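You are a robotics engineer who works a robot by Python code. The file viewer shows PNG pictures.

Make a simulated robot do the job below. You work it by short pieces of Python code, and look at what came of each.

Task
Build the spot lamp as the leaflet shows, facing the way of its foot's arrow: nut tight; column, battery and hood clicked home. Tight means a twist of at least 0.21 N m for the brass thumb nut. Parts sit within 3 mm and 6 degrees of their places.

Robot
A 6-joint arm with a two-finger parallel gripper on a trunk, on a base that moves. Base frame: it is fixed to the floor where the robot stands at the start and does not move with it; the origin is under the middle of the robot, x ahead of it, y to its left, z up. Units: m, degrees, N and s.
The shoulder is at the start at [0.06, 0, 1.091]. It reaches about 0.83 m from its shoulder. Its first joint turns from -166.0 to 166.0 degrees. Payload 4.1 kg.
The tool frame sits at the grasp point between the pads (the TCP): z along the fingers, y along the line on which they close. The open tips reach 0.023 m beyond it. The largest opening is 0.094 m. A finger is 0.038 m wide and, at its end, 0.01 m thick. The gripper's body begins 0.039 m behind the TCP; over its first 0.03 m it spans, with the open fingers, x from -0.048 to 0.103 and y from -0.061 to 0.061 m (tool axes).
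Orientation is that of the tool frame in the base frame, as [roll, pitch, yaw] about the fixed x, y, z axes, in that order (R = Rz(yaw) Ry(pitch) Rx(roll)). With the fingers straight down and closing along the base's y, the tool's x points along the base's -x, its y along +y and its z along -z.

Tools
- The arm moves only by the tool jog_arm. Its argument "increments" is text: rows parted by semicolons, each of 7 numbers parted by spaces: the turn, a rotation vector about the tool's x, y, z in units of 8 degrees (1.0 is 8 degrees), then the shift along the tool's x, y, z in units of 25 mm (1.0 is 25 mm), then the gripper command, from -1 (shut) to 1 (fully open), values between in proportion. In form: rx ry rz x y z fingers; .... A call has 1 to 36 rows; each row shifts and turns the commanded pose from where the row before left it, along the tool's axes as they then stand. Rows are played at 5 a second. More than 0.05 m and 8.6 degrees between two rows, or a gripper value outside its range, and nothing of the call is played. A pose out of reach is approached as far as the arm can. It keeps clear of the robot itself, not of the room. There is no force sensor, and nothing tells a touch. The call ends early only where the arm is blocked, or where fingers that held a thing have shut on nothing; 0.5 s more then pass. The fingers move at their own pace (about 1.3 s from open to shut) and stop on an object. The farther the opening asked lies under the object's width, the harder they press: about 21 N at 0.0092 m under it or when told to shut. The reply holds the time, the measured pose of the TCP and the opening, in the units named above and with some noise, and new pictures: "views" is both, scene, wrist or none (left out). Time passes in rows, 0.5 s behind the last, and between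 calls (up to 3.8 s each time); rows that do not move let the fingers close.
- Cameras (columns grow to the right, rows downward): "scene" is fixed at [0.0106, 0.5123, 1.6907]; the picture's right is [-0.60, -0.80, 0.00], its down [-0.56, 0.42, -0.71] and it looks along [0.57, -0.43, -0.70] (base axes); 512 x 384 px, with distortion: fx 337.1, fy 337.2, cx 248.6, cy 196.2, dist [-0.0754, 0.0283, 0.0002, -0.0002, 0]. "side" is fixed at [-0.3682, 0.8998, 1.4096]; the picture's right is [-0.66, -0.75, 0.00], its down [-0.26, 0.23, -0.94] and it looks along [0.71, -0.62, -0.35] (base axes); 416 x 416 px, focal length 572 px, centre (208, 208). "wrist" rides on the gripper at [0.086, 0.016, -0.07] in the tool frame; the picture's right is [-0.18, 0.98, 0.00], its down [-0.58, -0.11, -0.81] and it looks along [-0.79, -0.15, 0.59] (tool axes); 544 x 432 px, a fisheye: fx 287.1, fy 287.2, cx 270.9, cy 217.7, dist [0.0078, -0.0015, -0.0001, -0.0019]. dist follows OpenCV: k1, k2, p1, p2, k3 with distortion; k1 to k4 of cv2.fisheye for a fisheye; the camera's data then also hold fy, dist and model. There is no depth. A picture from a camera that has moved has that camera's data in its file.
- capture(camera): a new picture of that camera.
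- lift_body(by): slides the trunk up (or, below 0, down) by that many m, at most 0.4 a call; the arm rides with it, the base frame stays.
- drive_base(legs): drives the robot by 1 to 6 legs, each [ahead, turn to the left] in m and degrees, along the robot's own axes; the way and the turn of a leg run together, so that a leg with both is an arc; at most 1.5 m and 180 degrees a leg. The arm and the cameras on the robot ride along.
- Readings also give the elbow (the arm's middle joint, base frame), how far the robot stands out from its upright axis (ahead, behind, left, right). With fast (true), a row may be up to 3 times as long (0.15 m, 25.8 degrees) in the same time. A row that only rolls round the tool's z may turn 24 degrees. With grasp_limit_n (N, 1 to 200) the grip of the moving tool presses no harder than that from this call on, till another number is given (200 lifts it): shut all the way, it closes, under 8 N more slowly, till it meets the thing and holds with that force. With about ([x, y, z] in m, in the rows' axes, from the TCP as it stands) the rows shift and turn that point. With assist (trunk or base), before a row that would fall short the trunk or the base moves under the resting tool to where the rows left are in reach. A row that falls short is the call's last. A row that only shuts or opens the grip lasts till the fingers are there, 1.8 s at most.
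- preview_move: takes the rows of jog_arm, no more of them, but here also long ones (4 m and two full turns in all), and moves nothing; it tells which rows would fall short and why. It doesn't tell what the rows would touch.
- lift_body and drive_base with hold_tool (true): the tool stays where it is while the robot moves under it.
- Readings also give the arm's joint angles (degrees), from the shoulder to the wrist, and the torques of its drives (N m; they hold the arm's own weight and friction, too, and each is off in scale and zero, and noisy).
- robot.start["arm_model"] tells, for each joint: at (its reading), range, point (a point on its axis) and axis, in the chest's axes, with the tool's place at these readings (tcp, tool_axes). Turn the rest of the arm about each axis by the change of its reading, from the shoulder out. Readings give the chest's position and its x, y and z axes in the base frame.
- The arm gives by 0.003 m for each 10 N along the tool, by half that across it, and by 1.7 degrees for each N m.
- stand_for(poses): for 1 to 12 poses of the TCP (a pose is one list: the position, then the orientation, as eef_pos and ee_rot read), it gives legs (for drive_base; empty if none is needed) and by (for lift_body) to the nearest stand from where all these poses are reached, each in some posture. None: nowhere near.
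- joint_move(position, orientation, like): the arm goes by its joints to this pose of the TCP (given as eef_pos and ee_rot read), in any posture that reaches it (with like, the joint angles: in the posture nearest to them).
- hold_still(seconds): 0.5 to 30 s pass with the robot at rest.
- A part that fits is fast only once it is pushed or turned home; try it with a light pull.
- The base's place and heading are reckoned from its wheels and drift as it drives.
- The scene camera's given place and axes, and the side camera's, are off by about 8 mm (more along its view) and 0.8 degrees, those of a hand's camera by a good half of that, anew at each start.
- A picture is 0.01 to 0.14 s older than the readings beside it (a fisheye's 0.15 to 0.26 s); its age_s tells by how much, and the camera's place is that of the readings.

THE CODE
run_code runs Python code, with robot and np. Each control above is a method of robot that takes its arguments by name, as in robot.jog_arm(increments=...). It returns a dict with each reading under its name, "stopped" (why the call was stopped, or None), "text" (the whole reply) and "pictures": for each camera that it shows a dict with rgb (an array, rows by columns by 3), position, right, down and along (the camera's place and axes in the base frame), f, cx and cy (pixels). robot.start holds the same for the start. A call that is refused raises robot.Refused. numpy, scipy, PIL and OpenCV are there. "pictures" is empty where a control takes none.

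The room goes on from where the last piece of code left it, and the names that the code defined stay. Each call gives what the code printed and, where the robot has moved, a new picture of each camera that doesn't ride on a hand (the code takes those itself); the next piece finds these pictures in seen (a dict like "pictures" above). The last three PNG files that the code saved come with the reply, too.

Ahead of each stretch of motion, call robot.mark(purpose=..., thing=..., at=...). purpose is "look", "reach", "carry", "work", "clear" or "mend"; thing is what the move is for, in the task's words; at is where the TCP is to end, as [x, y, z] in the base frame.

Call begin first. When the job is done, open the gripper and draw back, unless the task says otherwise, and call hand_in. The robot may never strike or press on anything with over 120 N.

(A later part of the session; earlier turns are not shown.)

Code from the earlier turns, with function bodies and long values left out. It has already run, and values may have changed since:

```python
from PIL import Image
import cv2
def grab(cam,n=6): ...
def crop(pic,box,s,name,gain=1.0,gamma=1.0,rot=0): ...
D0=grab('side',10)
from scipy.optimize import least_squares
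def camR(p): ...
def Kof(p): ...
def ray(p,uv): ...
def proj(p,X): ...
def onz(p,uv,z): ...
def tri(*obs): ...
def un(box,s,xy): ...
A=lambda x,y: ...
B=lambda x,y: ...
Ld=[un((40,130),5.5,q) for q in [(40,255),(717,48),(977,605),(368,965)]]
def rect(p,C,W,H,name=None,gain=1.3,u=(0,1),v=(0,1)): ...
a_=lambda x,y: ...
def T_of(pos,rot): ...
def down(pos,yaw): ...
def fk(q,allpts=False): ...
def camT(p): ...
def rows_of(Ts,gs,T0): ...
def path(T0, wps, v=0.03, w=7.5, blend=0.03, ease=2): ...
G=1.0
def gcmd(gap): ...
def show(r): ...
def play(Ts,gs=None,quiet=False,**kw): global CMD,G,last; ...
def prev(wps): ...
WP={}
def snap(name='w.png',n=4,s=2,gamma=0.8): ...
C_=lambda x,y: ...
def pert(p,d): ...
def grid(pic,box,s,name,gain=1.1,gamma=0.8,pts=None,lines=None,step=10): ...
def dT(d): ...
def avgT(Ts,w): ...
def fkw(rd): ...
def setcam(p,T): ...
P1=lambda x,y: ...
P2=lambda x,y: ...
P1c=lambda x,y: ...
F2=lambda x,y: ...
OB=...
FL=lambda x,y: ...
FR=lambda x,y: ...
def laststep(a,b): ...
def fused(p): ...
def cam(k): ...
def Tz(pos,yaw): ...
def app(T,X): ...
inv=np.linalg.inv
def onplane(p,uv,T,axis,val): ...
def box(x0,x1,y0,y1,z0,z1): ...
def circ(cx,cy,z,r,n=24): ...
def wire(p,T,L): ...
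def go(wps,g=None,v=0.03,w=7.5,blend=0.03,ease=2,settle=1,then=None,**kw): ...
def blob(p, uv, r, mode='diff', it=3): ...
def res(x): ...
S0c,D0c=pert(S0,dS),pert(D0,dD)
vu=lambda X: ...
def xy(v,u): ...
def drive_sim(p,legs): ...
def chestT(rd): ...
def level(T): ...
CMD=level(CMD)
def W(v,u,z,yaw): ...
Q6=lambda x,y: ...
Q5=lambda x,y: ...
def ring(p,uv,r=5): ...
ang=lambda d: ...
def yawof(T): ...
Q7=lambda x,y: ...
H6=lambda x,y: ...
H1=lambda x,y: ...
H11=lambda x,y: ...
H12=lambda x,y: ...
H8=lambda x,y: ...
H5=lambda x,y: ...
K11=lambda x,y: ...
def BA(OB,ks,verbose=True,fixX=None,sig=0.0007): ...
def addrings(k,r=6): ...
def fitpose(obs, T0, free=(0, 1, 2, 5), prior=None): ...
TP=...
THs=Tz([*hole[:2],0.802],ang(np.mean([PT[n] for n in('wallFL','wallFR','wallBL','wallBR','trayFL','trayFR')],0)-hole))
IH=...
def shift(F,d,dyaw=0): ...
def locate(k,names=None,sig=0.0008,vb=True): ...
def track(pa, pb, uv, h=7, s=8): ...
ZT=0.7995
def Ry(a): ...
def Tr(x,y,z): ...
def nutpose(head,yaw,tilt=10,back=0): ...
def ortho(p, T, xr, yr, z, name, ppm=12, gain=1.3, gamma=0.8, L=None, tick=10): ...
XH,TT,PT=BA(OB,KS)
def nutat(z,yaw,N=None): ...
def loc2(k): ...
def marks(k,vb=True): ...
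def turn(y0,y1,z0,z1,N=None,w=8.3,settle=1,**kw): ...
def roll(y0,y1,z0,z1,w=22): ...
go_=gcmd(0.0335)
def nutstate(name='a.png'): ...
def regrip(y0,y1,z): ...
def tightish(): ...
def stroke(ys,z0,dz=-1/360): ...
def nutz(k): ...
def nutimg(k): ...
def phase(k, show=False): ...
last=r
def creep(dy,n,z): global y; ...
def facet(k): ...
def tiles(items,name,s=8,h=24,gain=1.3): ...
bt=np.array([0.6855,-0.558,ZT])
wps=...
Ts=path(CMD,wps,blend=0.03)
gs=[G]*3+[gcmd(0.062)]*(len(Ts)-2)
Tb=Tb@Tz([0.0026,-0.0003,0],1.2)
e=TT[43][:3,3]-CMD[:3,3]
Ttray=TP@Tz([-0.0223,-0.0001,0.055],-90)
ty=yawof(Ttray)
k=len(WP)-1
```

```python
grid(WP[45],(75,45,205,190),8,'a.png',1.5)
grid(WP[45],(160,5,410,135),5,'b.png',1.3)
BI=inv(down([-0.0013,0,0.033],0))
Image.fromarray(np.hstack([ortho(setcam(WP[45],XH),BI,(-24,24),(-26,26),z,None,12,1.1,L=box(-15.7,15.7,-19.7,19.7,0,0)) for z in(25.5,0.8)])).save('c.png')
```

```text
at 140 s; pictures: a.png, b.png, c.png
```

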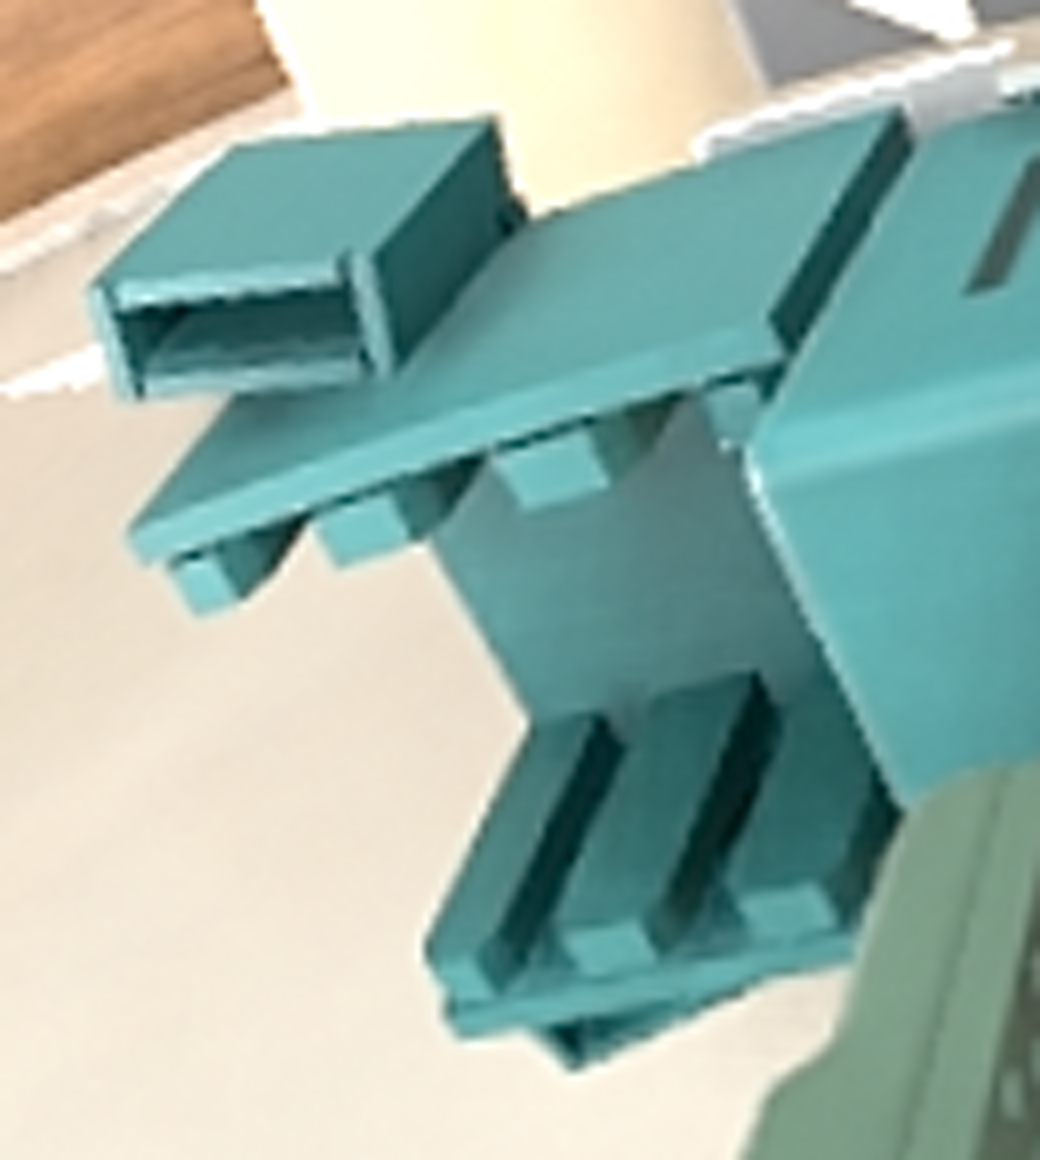

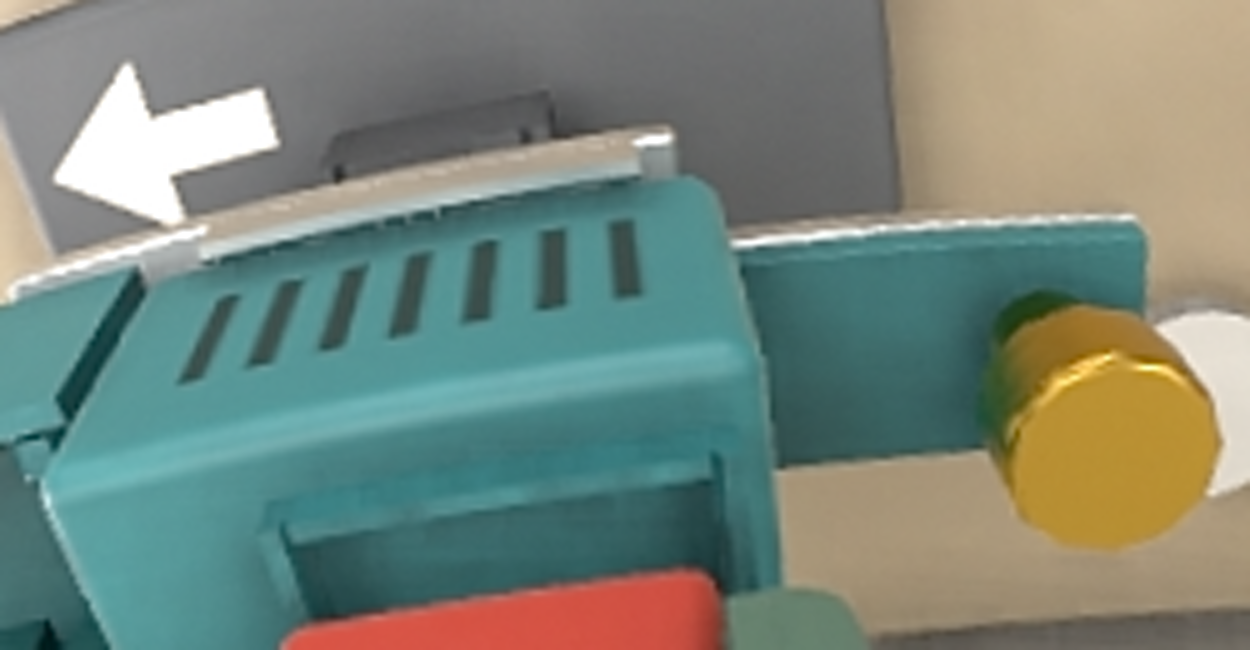

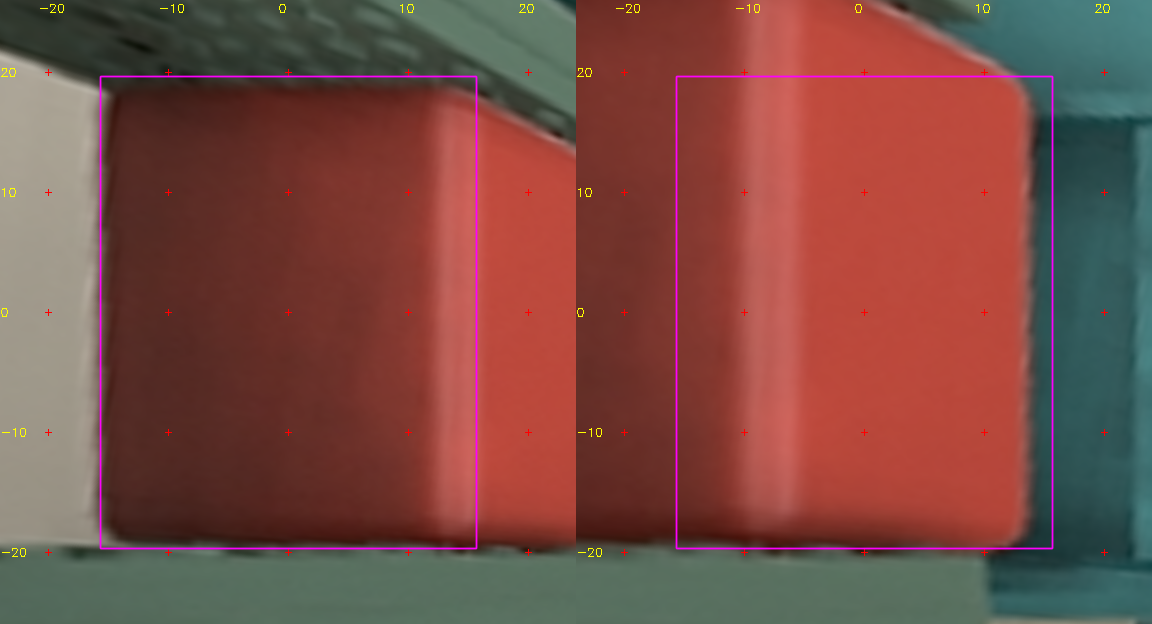

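```python
Za=lambda x,y:un((75,45),8,(x,y));Zb=lambda x,y:un((160,5),5,(x,y));Z15=lambda x,y:un((60,0),4,(x,y))
LO=[] # (picture, name, side, pixel)
def add(k,f,items):
    for n,s_,x,y_ in items: LO.append((k,n,s_,f(x,y_)))
add(45,Za,[('pOR',-1,363,249),('pIR',-1,392,375),('pIF',-1,122,404),('pOF',-1,87,288),('pORb',-1,497,114),('pOFb',-1,235,147),('wOF',-1,126,535),('wIF',-1,145,568),('wOR',-1,770,317),('wIR',-1,783,352),('wORb',-1,903,104),
('r3OF',-1,168,560),('r3OR',-1,211,547),('r3IR',-1,243,600),('r3IF',-1,199,619),('r2OF',-1,313,514),('r2OR',-1,384,492),('r2IR',-1,412,545),('r2IF',-1,338,571),('r1OF',-1,494,457),('r1OR',-1,584,430),('r1IR',-1,609,484),('r1IF',-1,524,513),('r0OF',-1,703,388),('r0IF',-1,722,448),
('wOF',1,456,1040),('pOF',1,573,1075),('r2IF',1,561,932),('r2IR',1,639,918),('r2OR',1,660,964),('r2OF',1,584,979),('r1IF',1,738,895),('r1IR',1,822,882),('r1OR',1,840,930),('r1OF',1,755,945),('r3IF',1,428,965),('r3IR',1,474,955),('r3OR',1,497,992)])
add(45,Zb,[('v1t',-1,176,386),('v1b',-1,223,296),('v7t',-1,641,296),('v7b',-1,634,219),('tF',-1,258,530),('tB',-1,735,452)])
add(24,F2,[('v1t',-1,78,193),('v1b',-1,134,153),('v7t',-1,281,205),('v7b',-1,323,163),('tF',-1,65,285),('tB',-1,281,292),('tF',1,112,428),('tB',1,292,466),('wOR',-1,39,184),('wORb',-1,135,126),('pORb',-1,47,93)])
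add(34,F2,[('v7t',-1,372,151),('v7b',-1,405,95),('tF',-1,48,148),('tB',-1,346,287),('tF',1,34,328),('tB',1,258,436)])
add(27,F2,[('tB',1,636,274),('tF',1,953,47),('tF',-1,1030,263),('tB',-1,790,408)])
add(11,H11,[('r3IR',-1,1277,184),('r3IF',-1,1301,168),('r3OF',-1,1310,198),('r3OR',-1,1286,212),('r2IR',-1,1181,238),('r2IF',-1,1224,213),('r2OF',-1,1236,245),('r2OR',-1,1195,270),('r1IR',-1,1083,302),('r1IF',-1,1128,274),('r1OF',-1,1143,305),('r1OR',-1,1098,331),('hole',0,197,583)])
add(15,Z15,[('r1OF',1,256,192),('r1IF',1,313,170),('r1IR',1,355,262),('r1OR',1,300,283),('r1IR',-1,927,128),('r1OR',-1,1008,120),('r2OR',1,203,71),('r2IR',1,260,46),('r0IF',-1,946,254),('r0OF',-1,1023,246),('r0OF',1,350,388),('r0IF',1,408,370)])
add(15,F2,[('wOR',1,289,235),('wOR',-1,666,166),('wIR',-1,644,168),('tF',1,375,423),('tF',-1,625,397)])
for n,(m,s_) in {'trayFL':('tF',1),'trayFR':('tF',-1),'trayBL':('tB',1),'trayBR':('tB',-1),'wallBL':('wOR',1),'wallBR':('wOR',-1),'wallFL':('wOF',1),'wallFR':('wOF',-1),'pokLb':('pOFb',1),'pokLt':('pOF',1),'pokRt':('pOF',-1),'pokLrt':('pOR',1),'tailL':('tail',1),'tailR':('tail',-1)}.items():
    for k,uv in OB[n].items():
        if not(k==1 and n[:4]=='tray'): LO.append((k,m,s_,uv))
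TL=TP@Tr(-0.0887,0.0003,0);TH0=THs@Tr(0,0,-0.0025)
def relT(k): return inv(TH0 if k<13 else TT[15]@IH@Tr(0,0,-0.0025) if k==15 else TL)@(TT[k] if k in TT else fused(WP[k]))
def LBA():
    ks=sorted({o[0] for o in LO});ns=sorted({o[1] for o in LO});T0={k:RT.get(k,relT(k)) if k>48 else relT(k) for k in ks}
    zg=lambda n:0 if n[-1]=='b' and n[0]!='v' else {'p':28,'w':40,'r':40,'t':61,'h':5.5,'v':25}[n[0]] if n!='tail' else 5.5
    X0=[]
    for n in ns:
        k,_,s_,uv=[o for o in LO if o[1]==n][0];X=onz(setcam(WP[k],T0[k]@XH),uv,zg(n)/1000);X[1]=abs(X[1]);X0.append(X)
    nk=len(ks);ob={k:[o for o in LO if o[0]==k] for k in ks}
    def res(x,det=False):
        P=x[6*nk:].reshape(-1,3);r=[];dd=[]
        for i,k in enumerate(ks):
            d=x[6*i:6*i+6];e=np.atleast_2d(proj(setcam(WP[k],T0[k]@dT(d)@XH),[P[ns.index(o[1])]*[1,o[2],1] for o in ob[k]]))-[o[3] for o in ob[k]];r+=[e.ravel()/0.35,d[:3]/0.001,d[3:]/np.radians([0.15,0.15,0.4])];dd+=[(o[:3],np.round(ee,1)) for o,ee in zip(ob[k],e) if np.abs(ee).max()>0.8]
        for grp in([n for n in ns if n[0] in'wr' and n[-1]!='b'],[n for n in ns if n[0]=='p' and n[-1]!='b']):
            z=np.array([P[ns.index(n),2] for n in grp]);r.append((z-z.mean())/0.0001)
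        r.append(np.array([P[ns.index(n),2] for n in ns if n[0] in'wp' and n[-1]=='b'])/0.0002);r.append(P[ns.index('hole'),:2]/0.0001)
        return dd if det else np.concatenate(r)
    s=least_squares(res,np.r_[np.zeros(6*nk),np.ravel(X0)],x_scale=0.001);s=least_squares(res,s.x,x_scale=0.001,loss='soft_l1');print(s.cost,len(s.fun)-len(s.x),res(s.x,True))
    for i,k in enumerate(ks): RT[k]=T0[k]@dT(s.x[6*i:6*i+6]);print(k,np.round(s.x[6*i:6*i+3]*1000,1),np.round(np.degrees(s.x[6*i+3:6*i+6]),2),end='; ')
    return dict(zip(ns,s.x[6*nk:].reshape(-1,3)*1000))
RT={};LM=LBA();print()
for n in LM: print(n,np.round(LM[n],1))
BI=inv(down([-0.0006,0,0.033],0));M=RT[45]@BI;print('battery in lamp',M[:3,3]*1000,yawof(M),M[:3,2])
```

```text
152.03522178119687 200 [((1, 'wOF', -1), array([0.8, 0.6])), ((11, 'wOR', 1), array([-0.9, -1. ])), ((12, 'tB', -1), array([ 1.2, -0. ])), ((15, 'tF', -1), array([-1.3, -0.8])), ((24, 'tF', -1), array([-0.4, -1.1])), ((24, 'tB', -1), array([-3.2,  8.5])), ((34, 'tF', -1), array([-1. , -0.9])), ((34, 'tB', -1), array([0.3, 5.6])), ((45, 'pORb', -1), array([-0.1, -0.9]))]
1 [-0.6  0.5 -0.8] [ 0.05  0.07 -0.09]; 5 [-0.1 -0.2 -0. ] [0.   0.01 0.15]; 6 [ 0.4 -0.1  0. ] [0.02 0.   0.15]; 8 [ 0.2 -0.2  0.1] [ 0.01 -0.    0.12]; 11 [-0.4  0.7  1.3] [ 0.09 -0.09  0.22]; 12 [-0.8 -0.   0.8] [-0.1   0.11 -0.12]; 15 [-0.6 -0.1  0. ] [0.08 0.08 0.05]; 24 [ 1.5 -0.1 -0.9] [-0.37  0.03 -0.81]; 27 [0.3 0.2 0.5] [-0.38 -0.13  0.19]; 34 [0.2 0.4 0.5] [-0.04  0.07  0.  ]; 45 [1.  0.4 0.1] [ 0.02  0.23 -0.21]; 
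hole [0.  0.  5.5]
pIF [176.9  36.2  28.3]
pIR [151.6  29.9  28.3]
pOF [173.8  46.7  28.4]
pOFb [174.6  46.1   0. ]
pOR [148.8  40.6  28.3]
pORb [148.8  40.5  -0. ]
r0IF [121.7  20.2  39.9]
r0OF [121.5  25.4  39.9]
r1IF [139.   20.4  40. ]
r1IR [131.2  20.3  40. ]
r1OF [139.1  25.3  40. ]
r1OR [131.1  25.4  40. ]
r2IF [156.9  20.1  39.9]
r2IR [149.   20.4  39.9]
r2OF [156.9  25.5  39.9]
r2OR [149.2  25.3  39.9]
r3IF [171.8  20.2  40. ]
r3IR [166.8  20.4  39.9]
r3OF [171.6  25.7  39.9]
r3OR [166.9  25.4  39.9]
tB [43.5 19.6 61.6]
tF [89.9 19.4 61.5]
tail [-14.6  15.7   5.3]
v1b [97.5 30.2 23.3]
v1t [99.6 28.6 42.4]
v7b [50.  29.1 19.9]
v7t [50.1 28.8 42.2]
wIF [173.9  26.1  39.9]
wIR [114.3  26.6  39.9]
wOF [174.1  29.3  39.8]
wOR [114.4  29.7  40. ]
wORb [114.4  29.2   0. ]
battery in lamp [66.7513 -2.1722 74.8317] -89.61267029687137 [0.0034 0.0057 1.    ]
at 140 s; pictures: none, as the robot has not moved
```

```python
LO=[o for o in LO if o[:3] not in((24,'tB',-1),(34,'tB',-1))]
def LP(n,s_): return LM[n]*[1,s_,1]/1000
def relocate(k,ref,names=None,vb=True,h=6):
    # hand pose on the lamp: patches of picture ref warped to picture k, then matched
    T=RT[ref]@inv(fused(WP[ref]))@fused(WP[k]);T0=T.copy();cr=setcam(WP[ref],RT[ref]@XH)
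    ob=[o for o in LO if o[0]==ref and(names is None or o[1] in names)]
    for it,sr in enumerate((12,4)):
        c=setcam(WP[k],T@XH);X=[];uv=[]
        for _,n,s_,q in ob:
            P=LP(n,s_);u=proj(c,P);x,y_=np.round(u).astype(int)
            if not(h+sr<=x<543-h-sr and h+sr<=y_<431-h-sr): continue
            gx,gy=np.meshgrid(np.arange(-h*4,h*4+1)/4+x,np.arange(-h*4,h*4+1)/4+y_);d=ray(c,np.c_[gx.ravel(),gy.ravel()]);ax=1 if n[0]=='v' or n[-1]=='b' else 2
            m=proj(cr,c['position']+d*((P[ax]-c['position'][ax])/d[:,ax])[:,None]).reshape(*gx.shape,2).astype(np.float32)
            tp=cv2.remap(np.asarray(WP[ref]['rgb'],np.float32),m[...,0],m[...,1],cv2.INTER_CUBIC)
            gx,gy=np.meshgrid(np.arange(-(h+sr)*4,(h+sr)*4+1)/4+x,np.arange(-(h+sr)*4,(h+sr)*4+1)/4+y_)
            mm=cv2.matchTemplate(cv2.remap(np.asarray(WP[k]['rgb'],np.float32),gx.astype(np.float32),gy.astype(np.float32),cv2.INTER_CUBIC),tp,cv2.TM_CCOEFF_NORMED)
            j,i=np.unravel_index(mm.argmax(),mm.shape)
            if mm.max()>0.85: X.append(P);uv.append(u+[i/4-sr,j/4-sr])
        X=np.array(X);uv=np.array(uv)
        s=least_squares(lambda d:np.r_[(proj(setcam(WP[k],T0@dT(d)@XH),X)-uv).ravel()/0.3,d[:3]/0.005,d[3:]/np.radians([0.2,0.2,0.6])],np.zeros(6),x_scale=0.001,loss='soft_l1');T=T0@dT(s.x)
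    RT[k]=T
    if vb: print('relocate',len(X),'pts, median res',round(np.median(np.abs(s.fun[:-6]))*0.3,2),np.round(s.x[:3]*1000,1),np.round(np.degrees(s.x[3:]),2))
    return T
robot.mark(purpose='work',thing='battery',at=list(Ttray[:3,3]+[0,0,0.033]))
go([shift(TL,[0,2.0,-8],-0.2),shift(TL,[0,2.0,-23.5],-0.2)],v=0.005,ease=1,blend=0.002);snap('a.png');k=len(WP)-1
M=relocate(k,45)@BI;print('battery in lamp',M[:3,3]*1000,yawof(M));print(track(WP[45],WP[k],F2(620,405)),track(WP[45],WP[k],F2(465,422)))
```

```text
t 141.3 pos [0.9715, -0.4637, 1.0028] rot [-179.8, 0.1, -166.1] gap 0.0393 | meas-cmd mm [-1.3 -1.4  4.2] deg [-0.17 -0.14  0.19] stopped None
   q [-53.9, 39.6, 0.0, 86.4, -0.2, 53.9, -16.0] tau [-1.24, -12.64, -0.54, -3.63, 0.51, -0.63, -0.03] chest [0.4183, -0.3942, 1.1306]
wrist picture 46 cam in tool [ 0.0849  0.0162 -0.0698]
relocate 39 pts, median res 0.03 [-0.4  0.8  0.8] [-0.03  0.14 -0.07]
battery in lamp [66.3259 -0.7023 55.8473] -89.66373820540778
[0.     0.     0.9988] [0.     0.125  0.9988]
at 141 s; pictures: scene, side, a.png
```

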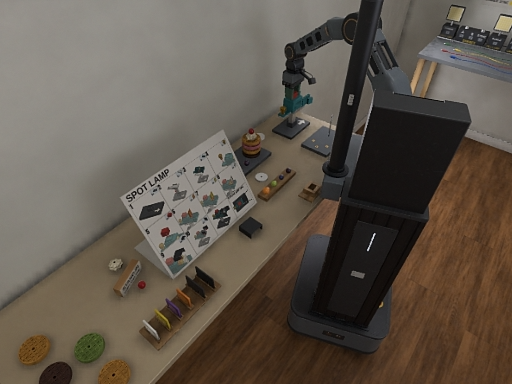

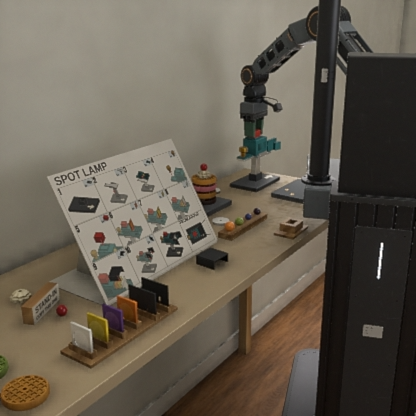

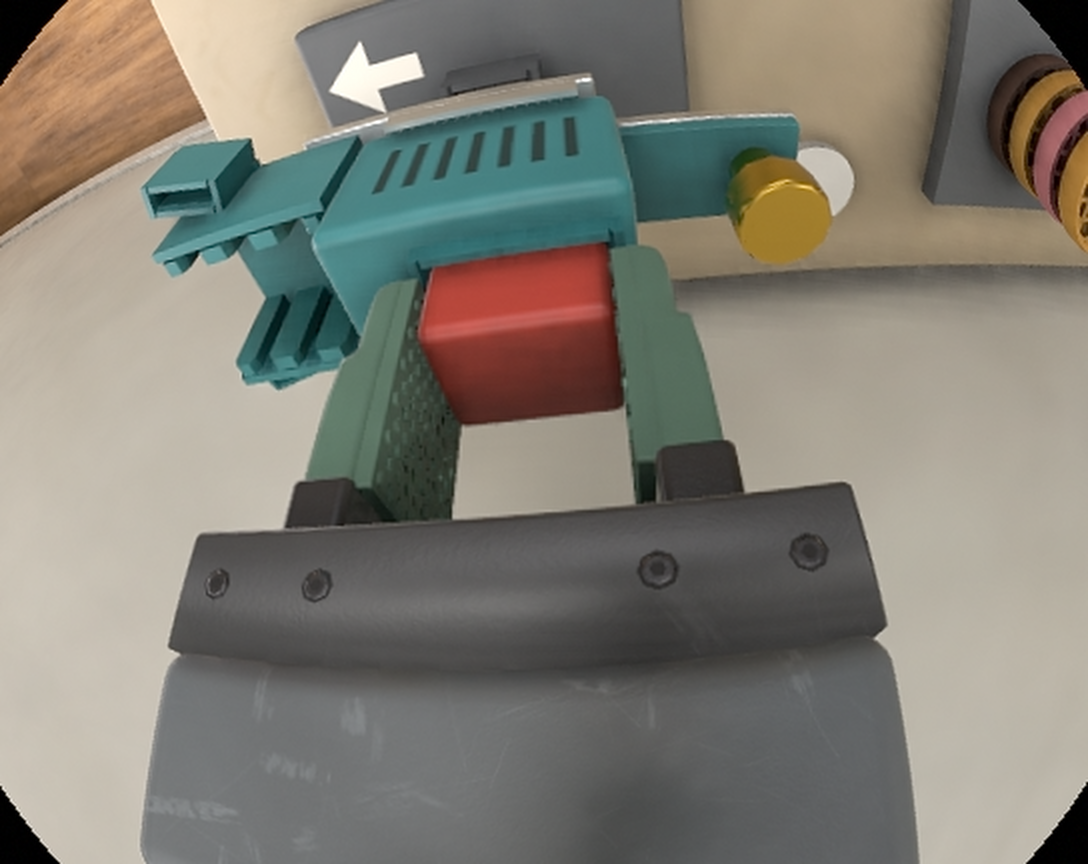

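```python
go(shift(TL,[0,0,-2.5]),v=0.003,ease=0);snap(None);k=len(WP)-1
M=relocate(k,45)@BI;print('battery in lamp',M[:3,3]*1000,yawof(M));print(track(WP[45],WP[k],F2(620,405)),track(WP[45],WP[k],F2(465,422)))
go(shift(TL,[0,-0.5,10.5]),v=0.005,ease=1);snap('a.png');k=len(WP)-1
M=relocate(k,45)@BI;print('battery in lamp',M[:3,3]*1000,yawof(M));print(track(WP[45],WP[k],F2(620,405)),track(WP[45],WP[k],F2(465,422)))
```

```text
t 141.7 pos [0.9715, -0.4637, 1.0028] rot [-179.9, 0.1, -166.1] gap 0.0393 | meas-cmd mm [-1.3 -1.4  6.7] deg [-0.07 -0.12  0.19] stopped None
   q [-53.9, 39.7, 0.0, 86.3, -0.2, 54.0, -16.0] tau [-1.27, -10.76, -0.64, -2.59, 0.35, -0.82, 0.07] chest [0.418, -0.3941, 1.1306]
wrist picture 47 cam in tool [ 0.0849  0.0163 -0.0697]
relocate 40 pts, median res 0.03 [-0.5  0.8  0.6] [ 0.07  0.03 -0.04]
battery in lamp [66.3373 -0.6847 55.8548] -89.69385965016576
[0.     0.     0.9988] [0.     0.125  0.9986]
t 142.8 pos [0.9715, -0.4637, 1.0028] rot [-179.9, 0.1, -166.1] gap 0.0393 | meas-cmd mm [-0.8 -1.3 -3.8] deg [-0.07 -0.12  0.19] stopped None
   q [-54.0, 39.3, 0.0, 86.9, -0.2, 53.8, -16.0] tau [-1.77, -20.12, -0.41, -5.97, 0.48, 0.28, 0.07] chest [0.4197, -0.3947, 1.1302]
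wrist picture 48 cam in tool [ 0.0849  0.0163 -0.0698]
relocate 40 pts, median res 0.03 [-0.7  0.5  0.2] [ 0.09  0.03 -0.01]
battery in lamp [66.2961 -0.7379 55.8987] -89.6626945186974
[0.     0.     0.9984] [0.     0.125  0.9982]
at 143 s; pictures: scene, side, a.png
```

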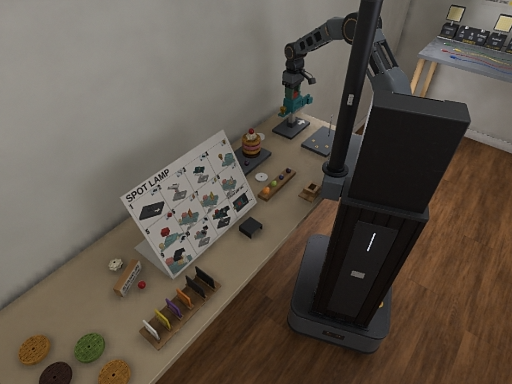

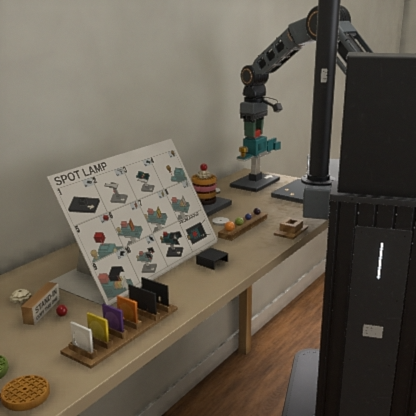

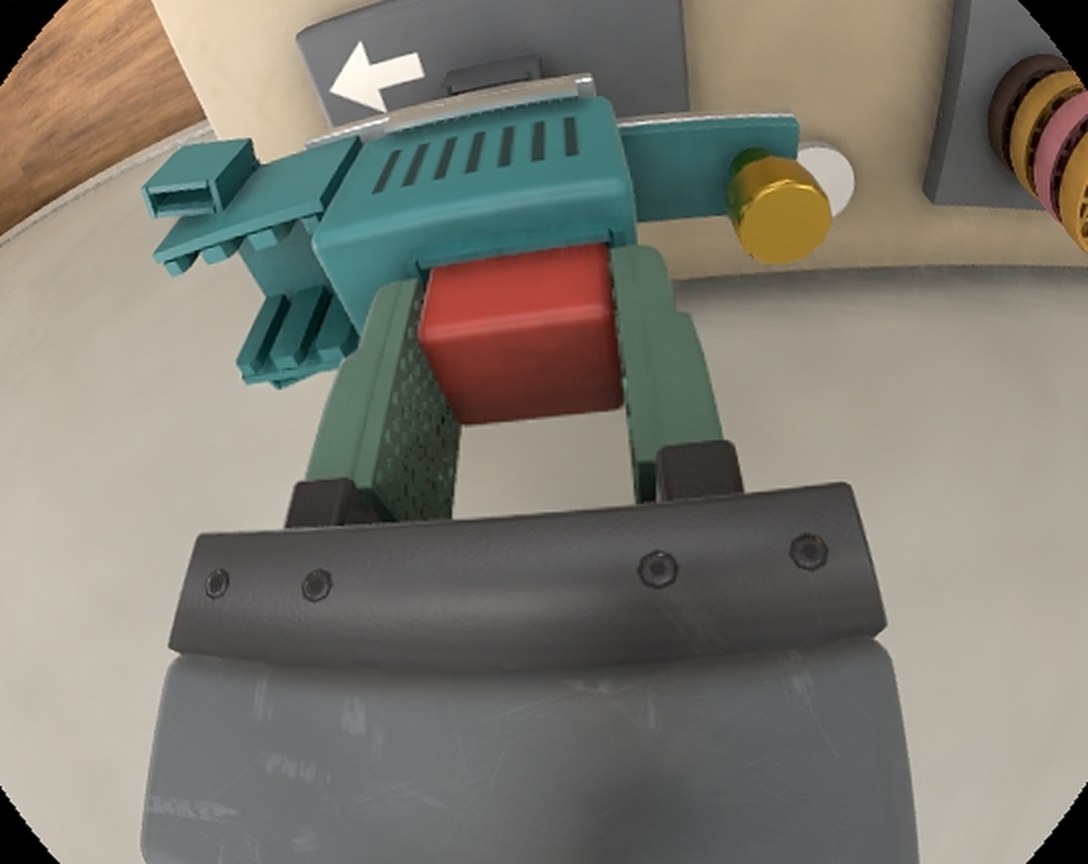

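```python
grid(D0,(55,270,185,372),8,'a.png',1.4)
Sx=lambda x,y:un((95,240),8,(x,y))
for n,a,b in[('white',(388,643),(489,731)),('yellow',(478,555),(577,641)),('purple',(570,470),(668,554)),('orange',(656,391),(753,470)),('door2',(728,286),(868,403)),('door1',(805,211),(942,323))]:
    p,q=onz(S0c,Sx(*a),0.862),onz(S0c,Sx(*b),0.862);print(n,vu((p+q)/2),np.linalg.norm(p-q),ang(p-q))
sh=app(chestT(last),[0.06,0,0])
def polar(j,r,z,yaw): a=np.radians(-56.1+j);return down([sh[0]+r*np.cos(a),sh[1]+r*np.sin(a),z],yaw)
Ts=[polar(j,0.52,1.0 if j<70 else 0.88,-166) for j in range(54,130,3)]
print(robot.preview_move(increments=rows_of(Ts,[G]*len(Ts),CMD))['text'])
fl=np.array([[*xy(v,u),0] for v,u in[(-0.1,0.1),(-0.2,0.55),(-0.75,0.35),(-0.6,-0.1)]]);print(proj(cam(2),fl)*2,proj(cam(6),fl)*2,vu(onz(cam(6),F2(935,555),0)))
```

```text
white [0.0866 0.3635 0.862 ] 0.04829927467782897 15.564292958504781
yellow [0.0877 0.3247 0.862 ] 0.04835564468334671 14.522859065509564
purple [0.0872 0.2845 0.862 ] 0.048625437131920864 13.69723984744125
orange [0.0871 0.2449 0.862 ] 0.048033169316762776 13.860788436442993
door2 [0.0864 0.2006 0.862 ] 0.0718573352726818 11.964587495551278
door1 [0.0879 0.1608 0.862 ] 0.07123667504768688 11.43597606114329
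would fall short: row 20, 21, 22, 23, 24, 25, 26 (row 20: the arm would meet the robot's body; short by 0.027 m and 0.0 degrees; no clear posture reaches the last pose from here; it does with the base -0.3 m ahead and 0.0 to the left; with assist the robot looks for a place from which the rows are in reach)
[[653.4581 176.6235]
 [694.3273 332.1387]
 [908.4078 264.4362]
 [895.8524  90.6129]] [[790.784  277.6739]
 [802.2523 392.4103]
 [973.6213 333.2288]
 [980.0858 206.7224]] [-1.3611  2.1401  0.    ]
at 143 s; pictures: scene, side, a.png
```

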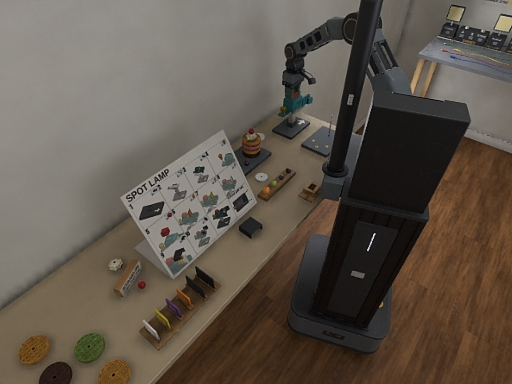

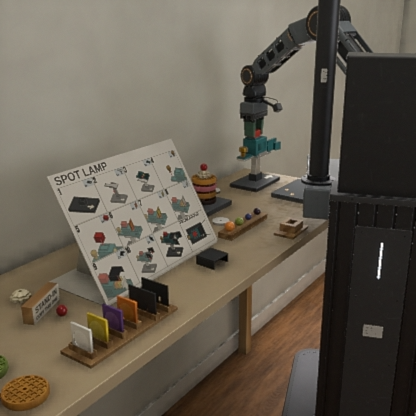

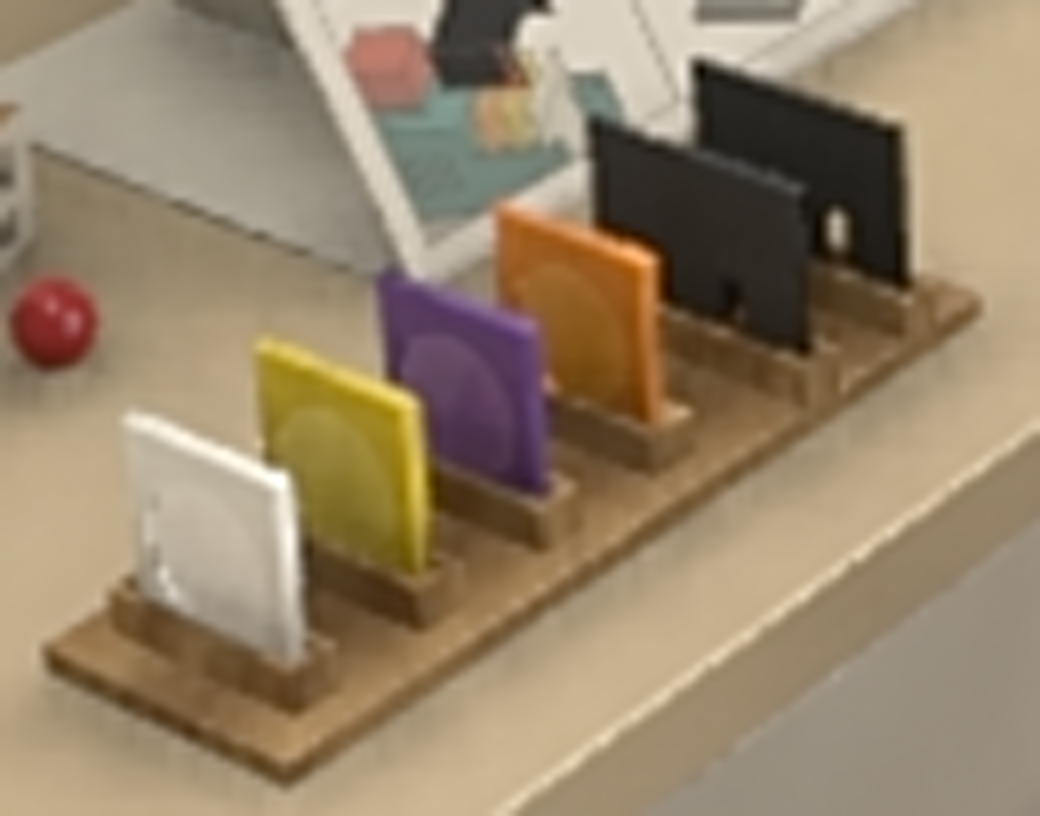

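```python
robot.mark(purpose='clear',thing='battery',at=list(CMD[:3,3]+[0,0,0.045]))
T=shift(TL,[0,0,-2.5]);Ts=[T,T]+path(T,[shift(TL,[0,0,30]),shift(TL,[0,-25,45])],blend=0.015);play(Ts,[-1]+[gcmd(0.066)]*(len(Ts)-1))
HOME=chestT(last)
def drive(legs):
    global last,CMD
    a=chestT(last);r=robot.drive_base(legs=legs);last=r;CMD=level(chestT(r)@inv(a)@CMD);show(r);print('base',r['robot x, y, heading'])
    if r['stopped']: print(r['text'])
robot.mark(purpose='reach',thing='orange slide',at=[*xy(0.087,0.234),0.868])
drive([[-0.55,0]]);print(vu(CMD[:3,3]))
go(W(0.145,-0.015,1.035,-155),settle=2);snap('a.png')
go([W(0.095,0.19,0.99,-88),W(0.087,0.234,0.925,-76.3)],settle=2);snap('b.png');
```

```text
t 145.2 pos [0.9484, -0.4687, 1.0526] rot [-179.8, 0.1, -166.0] gap 0.0659 | meas-cmd mm [ 0.3 -0.3  1. ] deg [-0.17 -0.14  0.29] stopped None
   q [-53.2, 31.0, 0.0, 91.6, -0.2, 57.3, -16.8] tau [-0.91, -16.01, -0.46, -4.74, 0.07, 0.17, 0.06] chest [0.4192, -0.3935, 1.131]
t 148.5 pos [0.6358, 0.0025, 1.0512] rot [-179.9, 0.1, -164.6] gap 0.0659 | meas-cmd mm [ 0.3 -0.5 -0.2] deg [-0.07 -0.12  0.23] stopped None
   q [-53.3, 31.0, 0.0, 91.7, -0.2, 57.3, -16.7] tau [0.0, -15.11, -0.65, -4.81, 0.16, 0.19, -0.01] chest [0.1049, 0.0644, 1.131]
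base [0.1047, 0.0646, -54.4]
[ 0.141  -0.147   1.0514]
t 150.4 pos [0.6048, 0.1321, 1.0343] rot [180.0, 0.0, -154.7] gap 0.0659 | meas-cmd mm [-3.5 -0.1 -0.7] deg [-0.  -0.   0.3] stopped None
   q [-68.8, 30.1, 0.0, 96.4, 0.0, 53.4, -11.1] tau [-0.04, -14.51, -0.29, -4.77, 0.04, 0.14, 0.06] chest [0.1045, 0.0648, 1.131]
wrist picture 49 cam in tool [ 0.0844  0.0164 -0.0694]
t 153.6 pos [0.4896, 0.3596, 0.9242] rot [180.0, -0.4, -76.0] gap 0.0659 | meas-cmd mm [-3.6 -0.9 -0.8] deg [-0.39 -0.1   0.3 ] stopped None
   q [-99.2, 44.0, 0.0, 94.7, -0.5, 41.5, -59.1] tau [0.04, -16.95, -0.69, -3.55, 0.12, -0.05, 0.02] chest [0.1045, 0.0649, 1.131]
wrist picture 50 cam in tool [ 0.0867  0.0142 -0.0701]
at 154 s; pictures: scene, side, a.png, b.png
```

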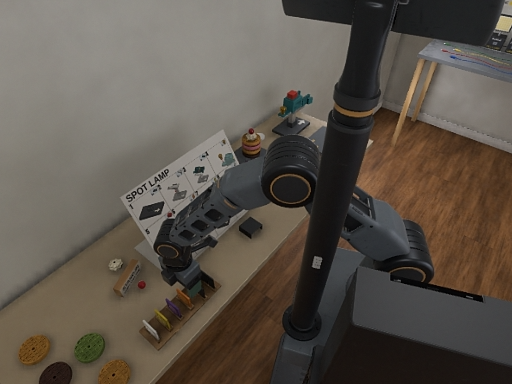

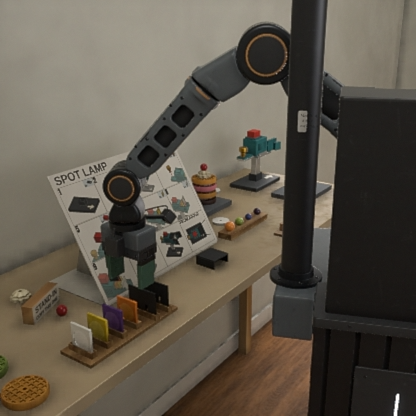

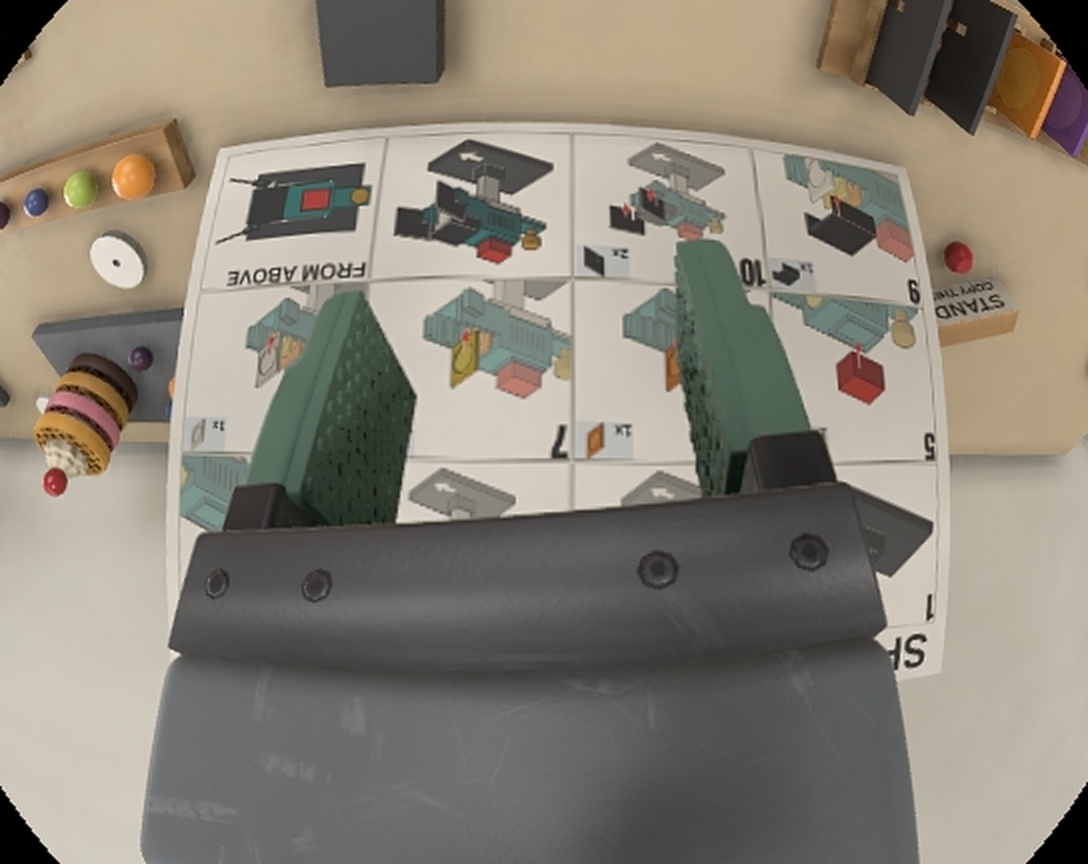

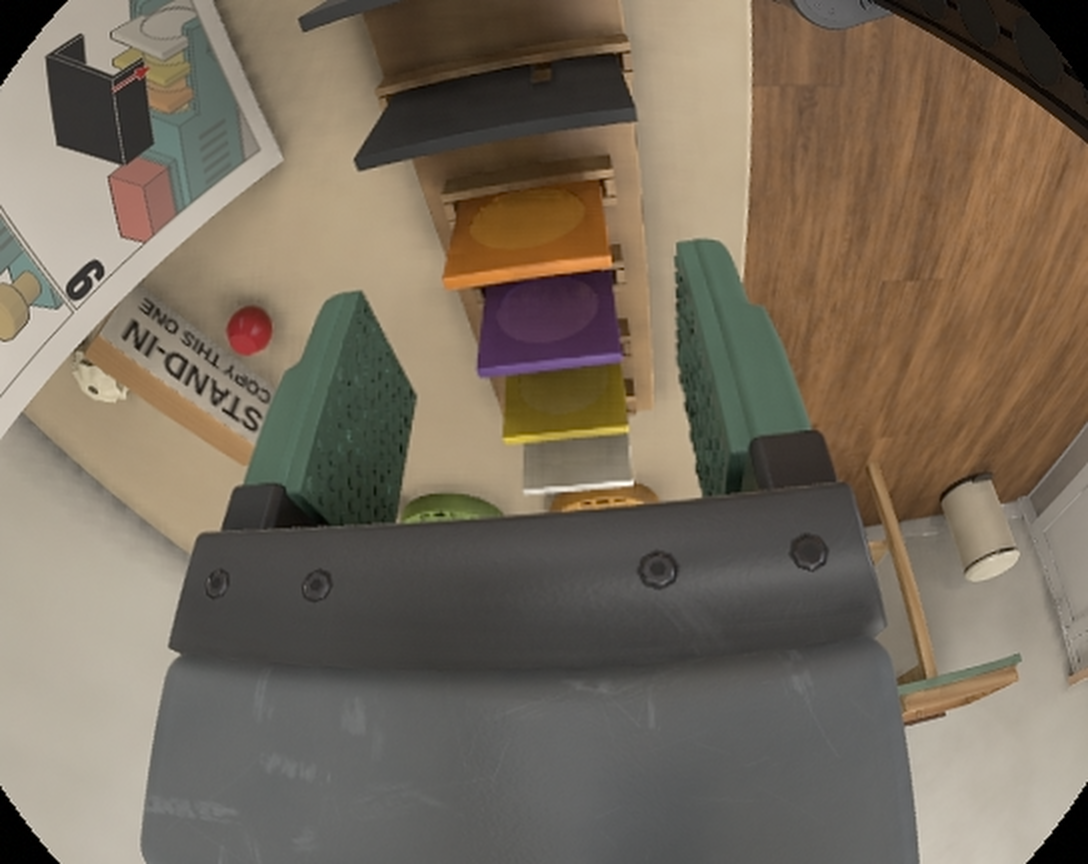

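```python
LC=np.array([tri((S0c,a),(D0c,b))[0] for a,b in zip([un((110,120),6,q) for q in [(58,463),(677,57),(884,494),(379,953)]],Ld)])
rect(cam(49),LC,1400,560,'a.png',1.4,u=(0.47,1.02),v=(0.67,1.0))
rect(cam(49),LC,1400,560,'b.png',1.4,u=(-0.01,0.52),v=(0.67,1.0))
o1=rect(cam(49),LC,900,500,None,1.4,u=(0.48,0.98),v=(0.36,0.72));o2=rect(cam(50),LC,500,500,None,1.4,u=(-0.02,0.24),v=(0.66,1.02))
Image.fromarray(np.clip(np.hstack([o1*1.4,o2*1.25]),0,255).astype(np.uint8)).save('c.png')
```

```text
at 154 s; pictures: a.png, b.png, c.png
```

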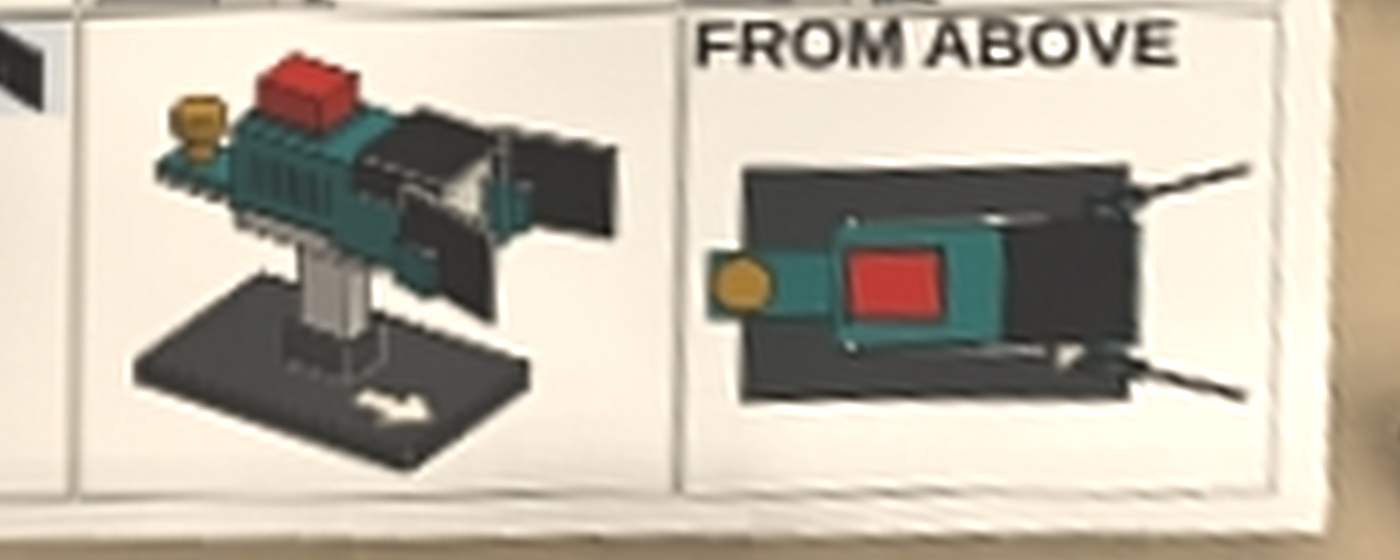

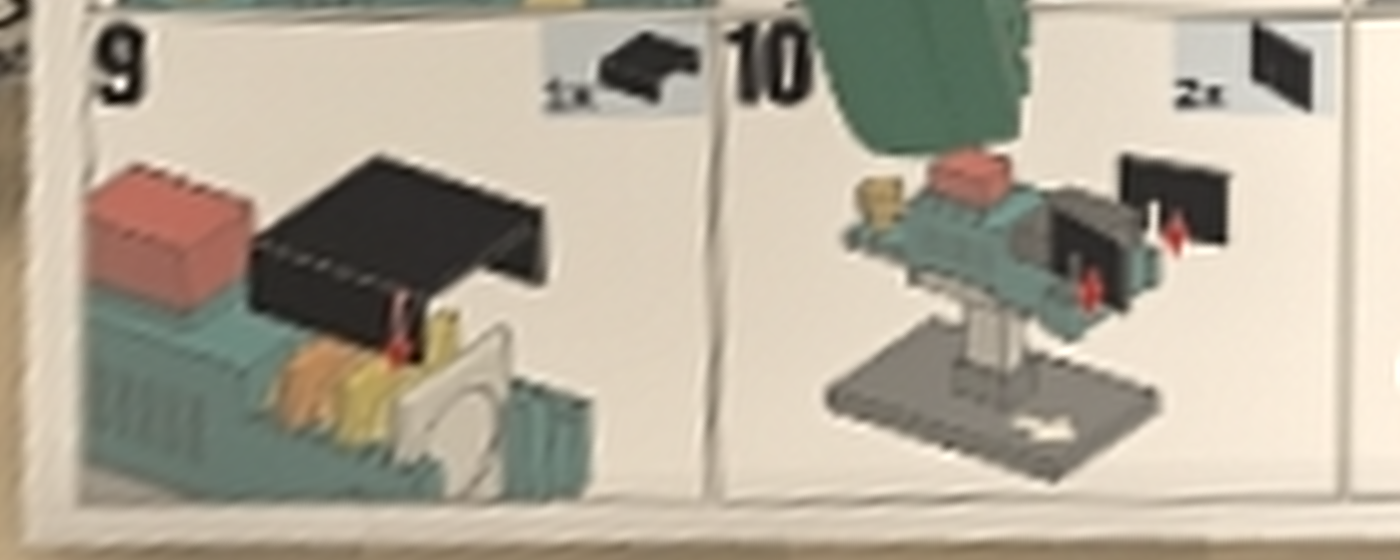

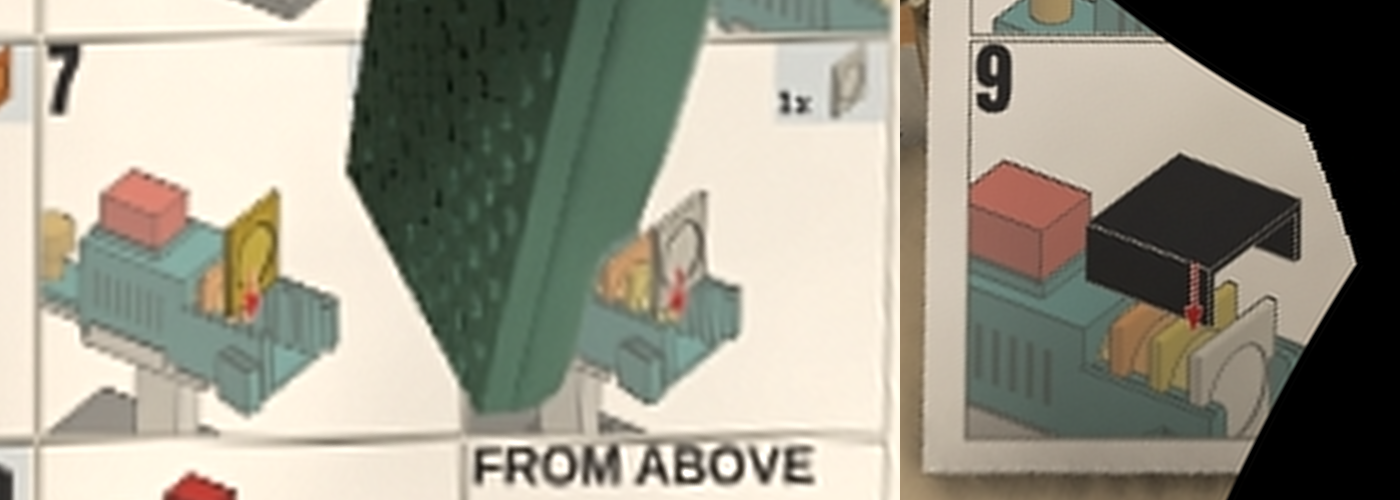

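```python
grid(WP[50],(165,10,335,255),5,'a.png',1.3)
grid(WP[49],(400,0,544,85),9,'b.png',1.5)
print((fused(WP[50])[:3,3]-CMD[:3,3])*1000,(fkw(last)[:3,3]-CMD[:3,3])*1000)
```

```text
[-3.0939 -0.2981 -0.6625] [-3.3431  0.4414 -0.7811]
at 154 s; pictures: a.png, b.png
```

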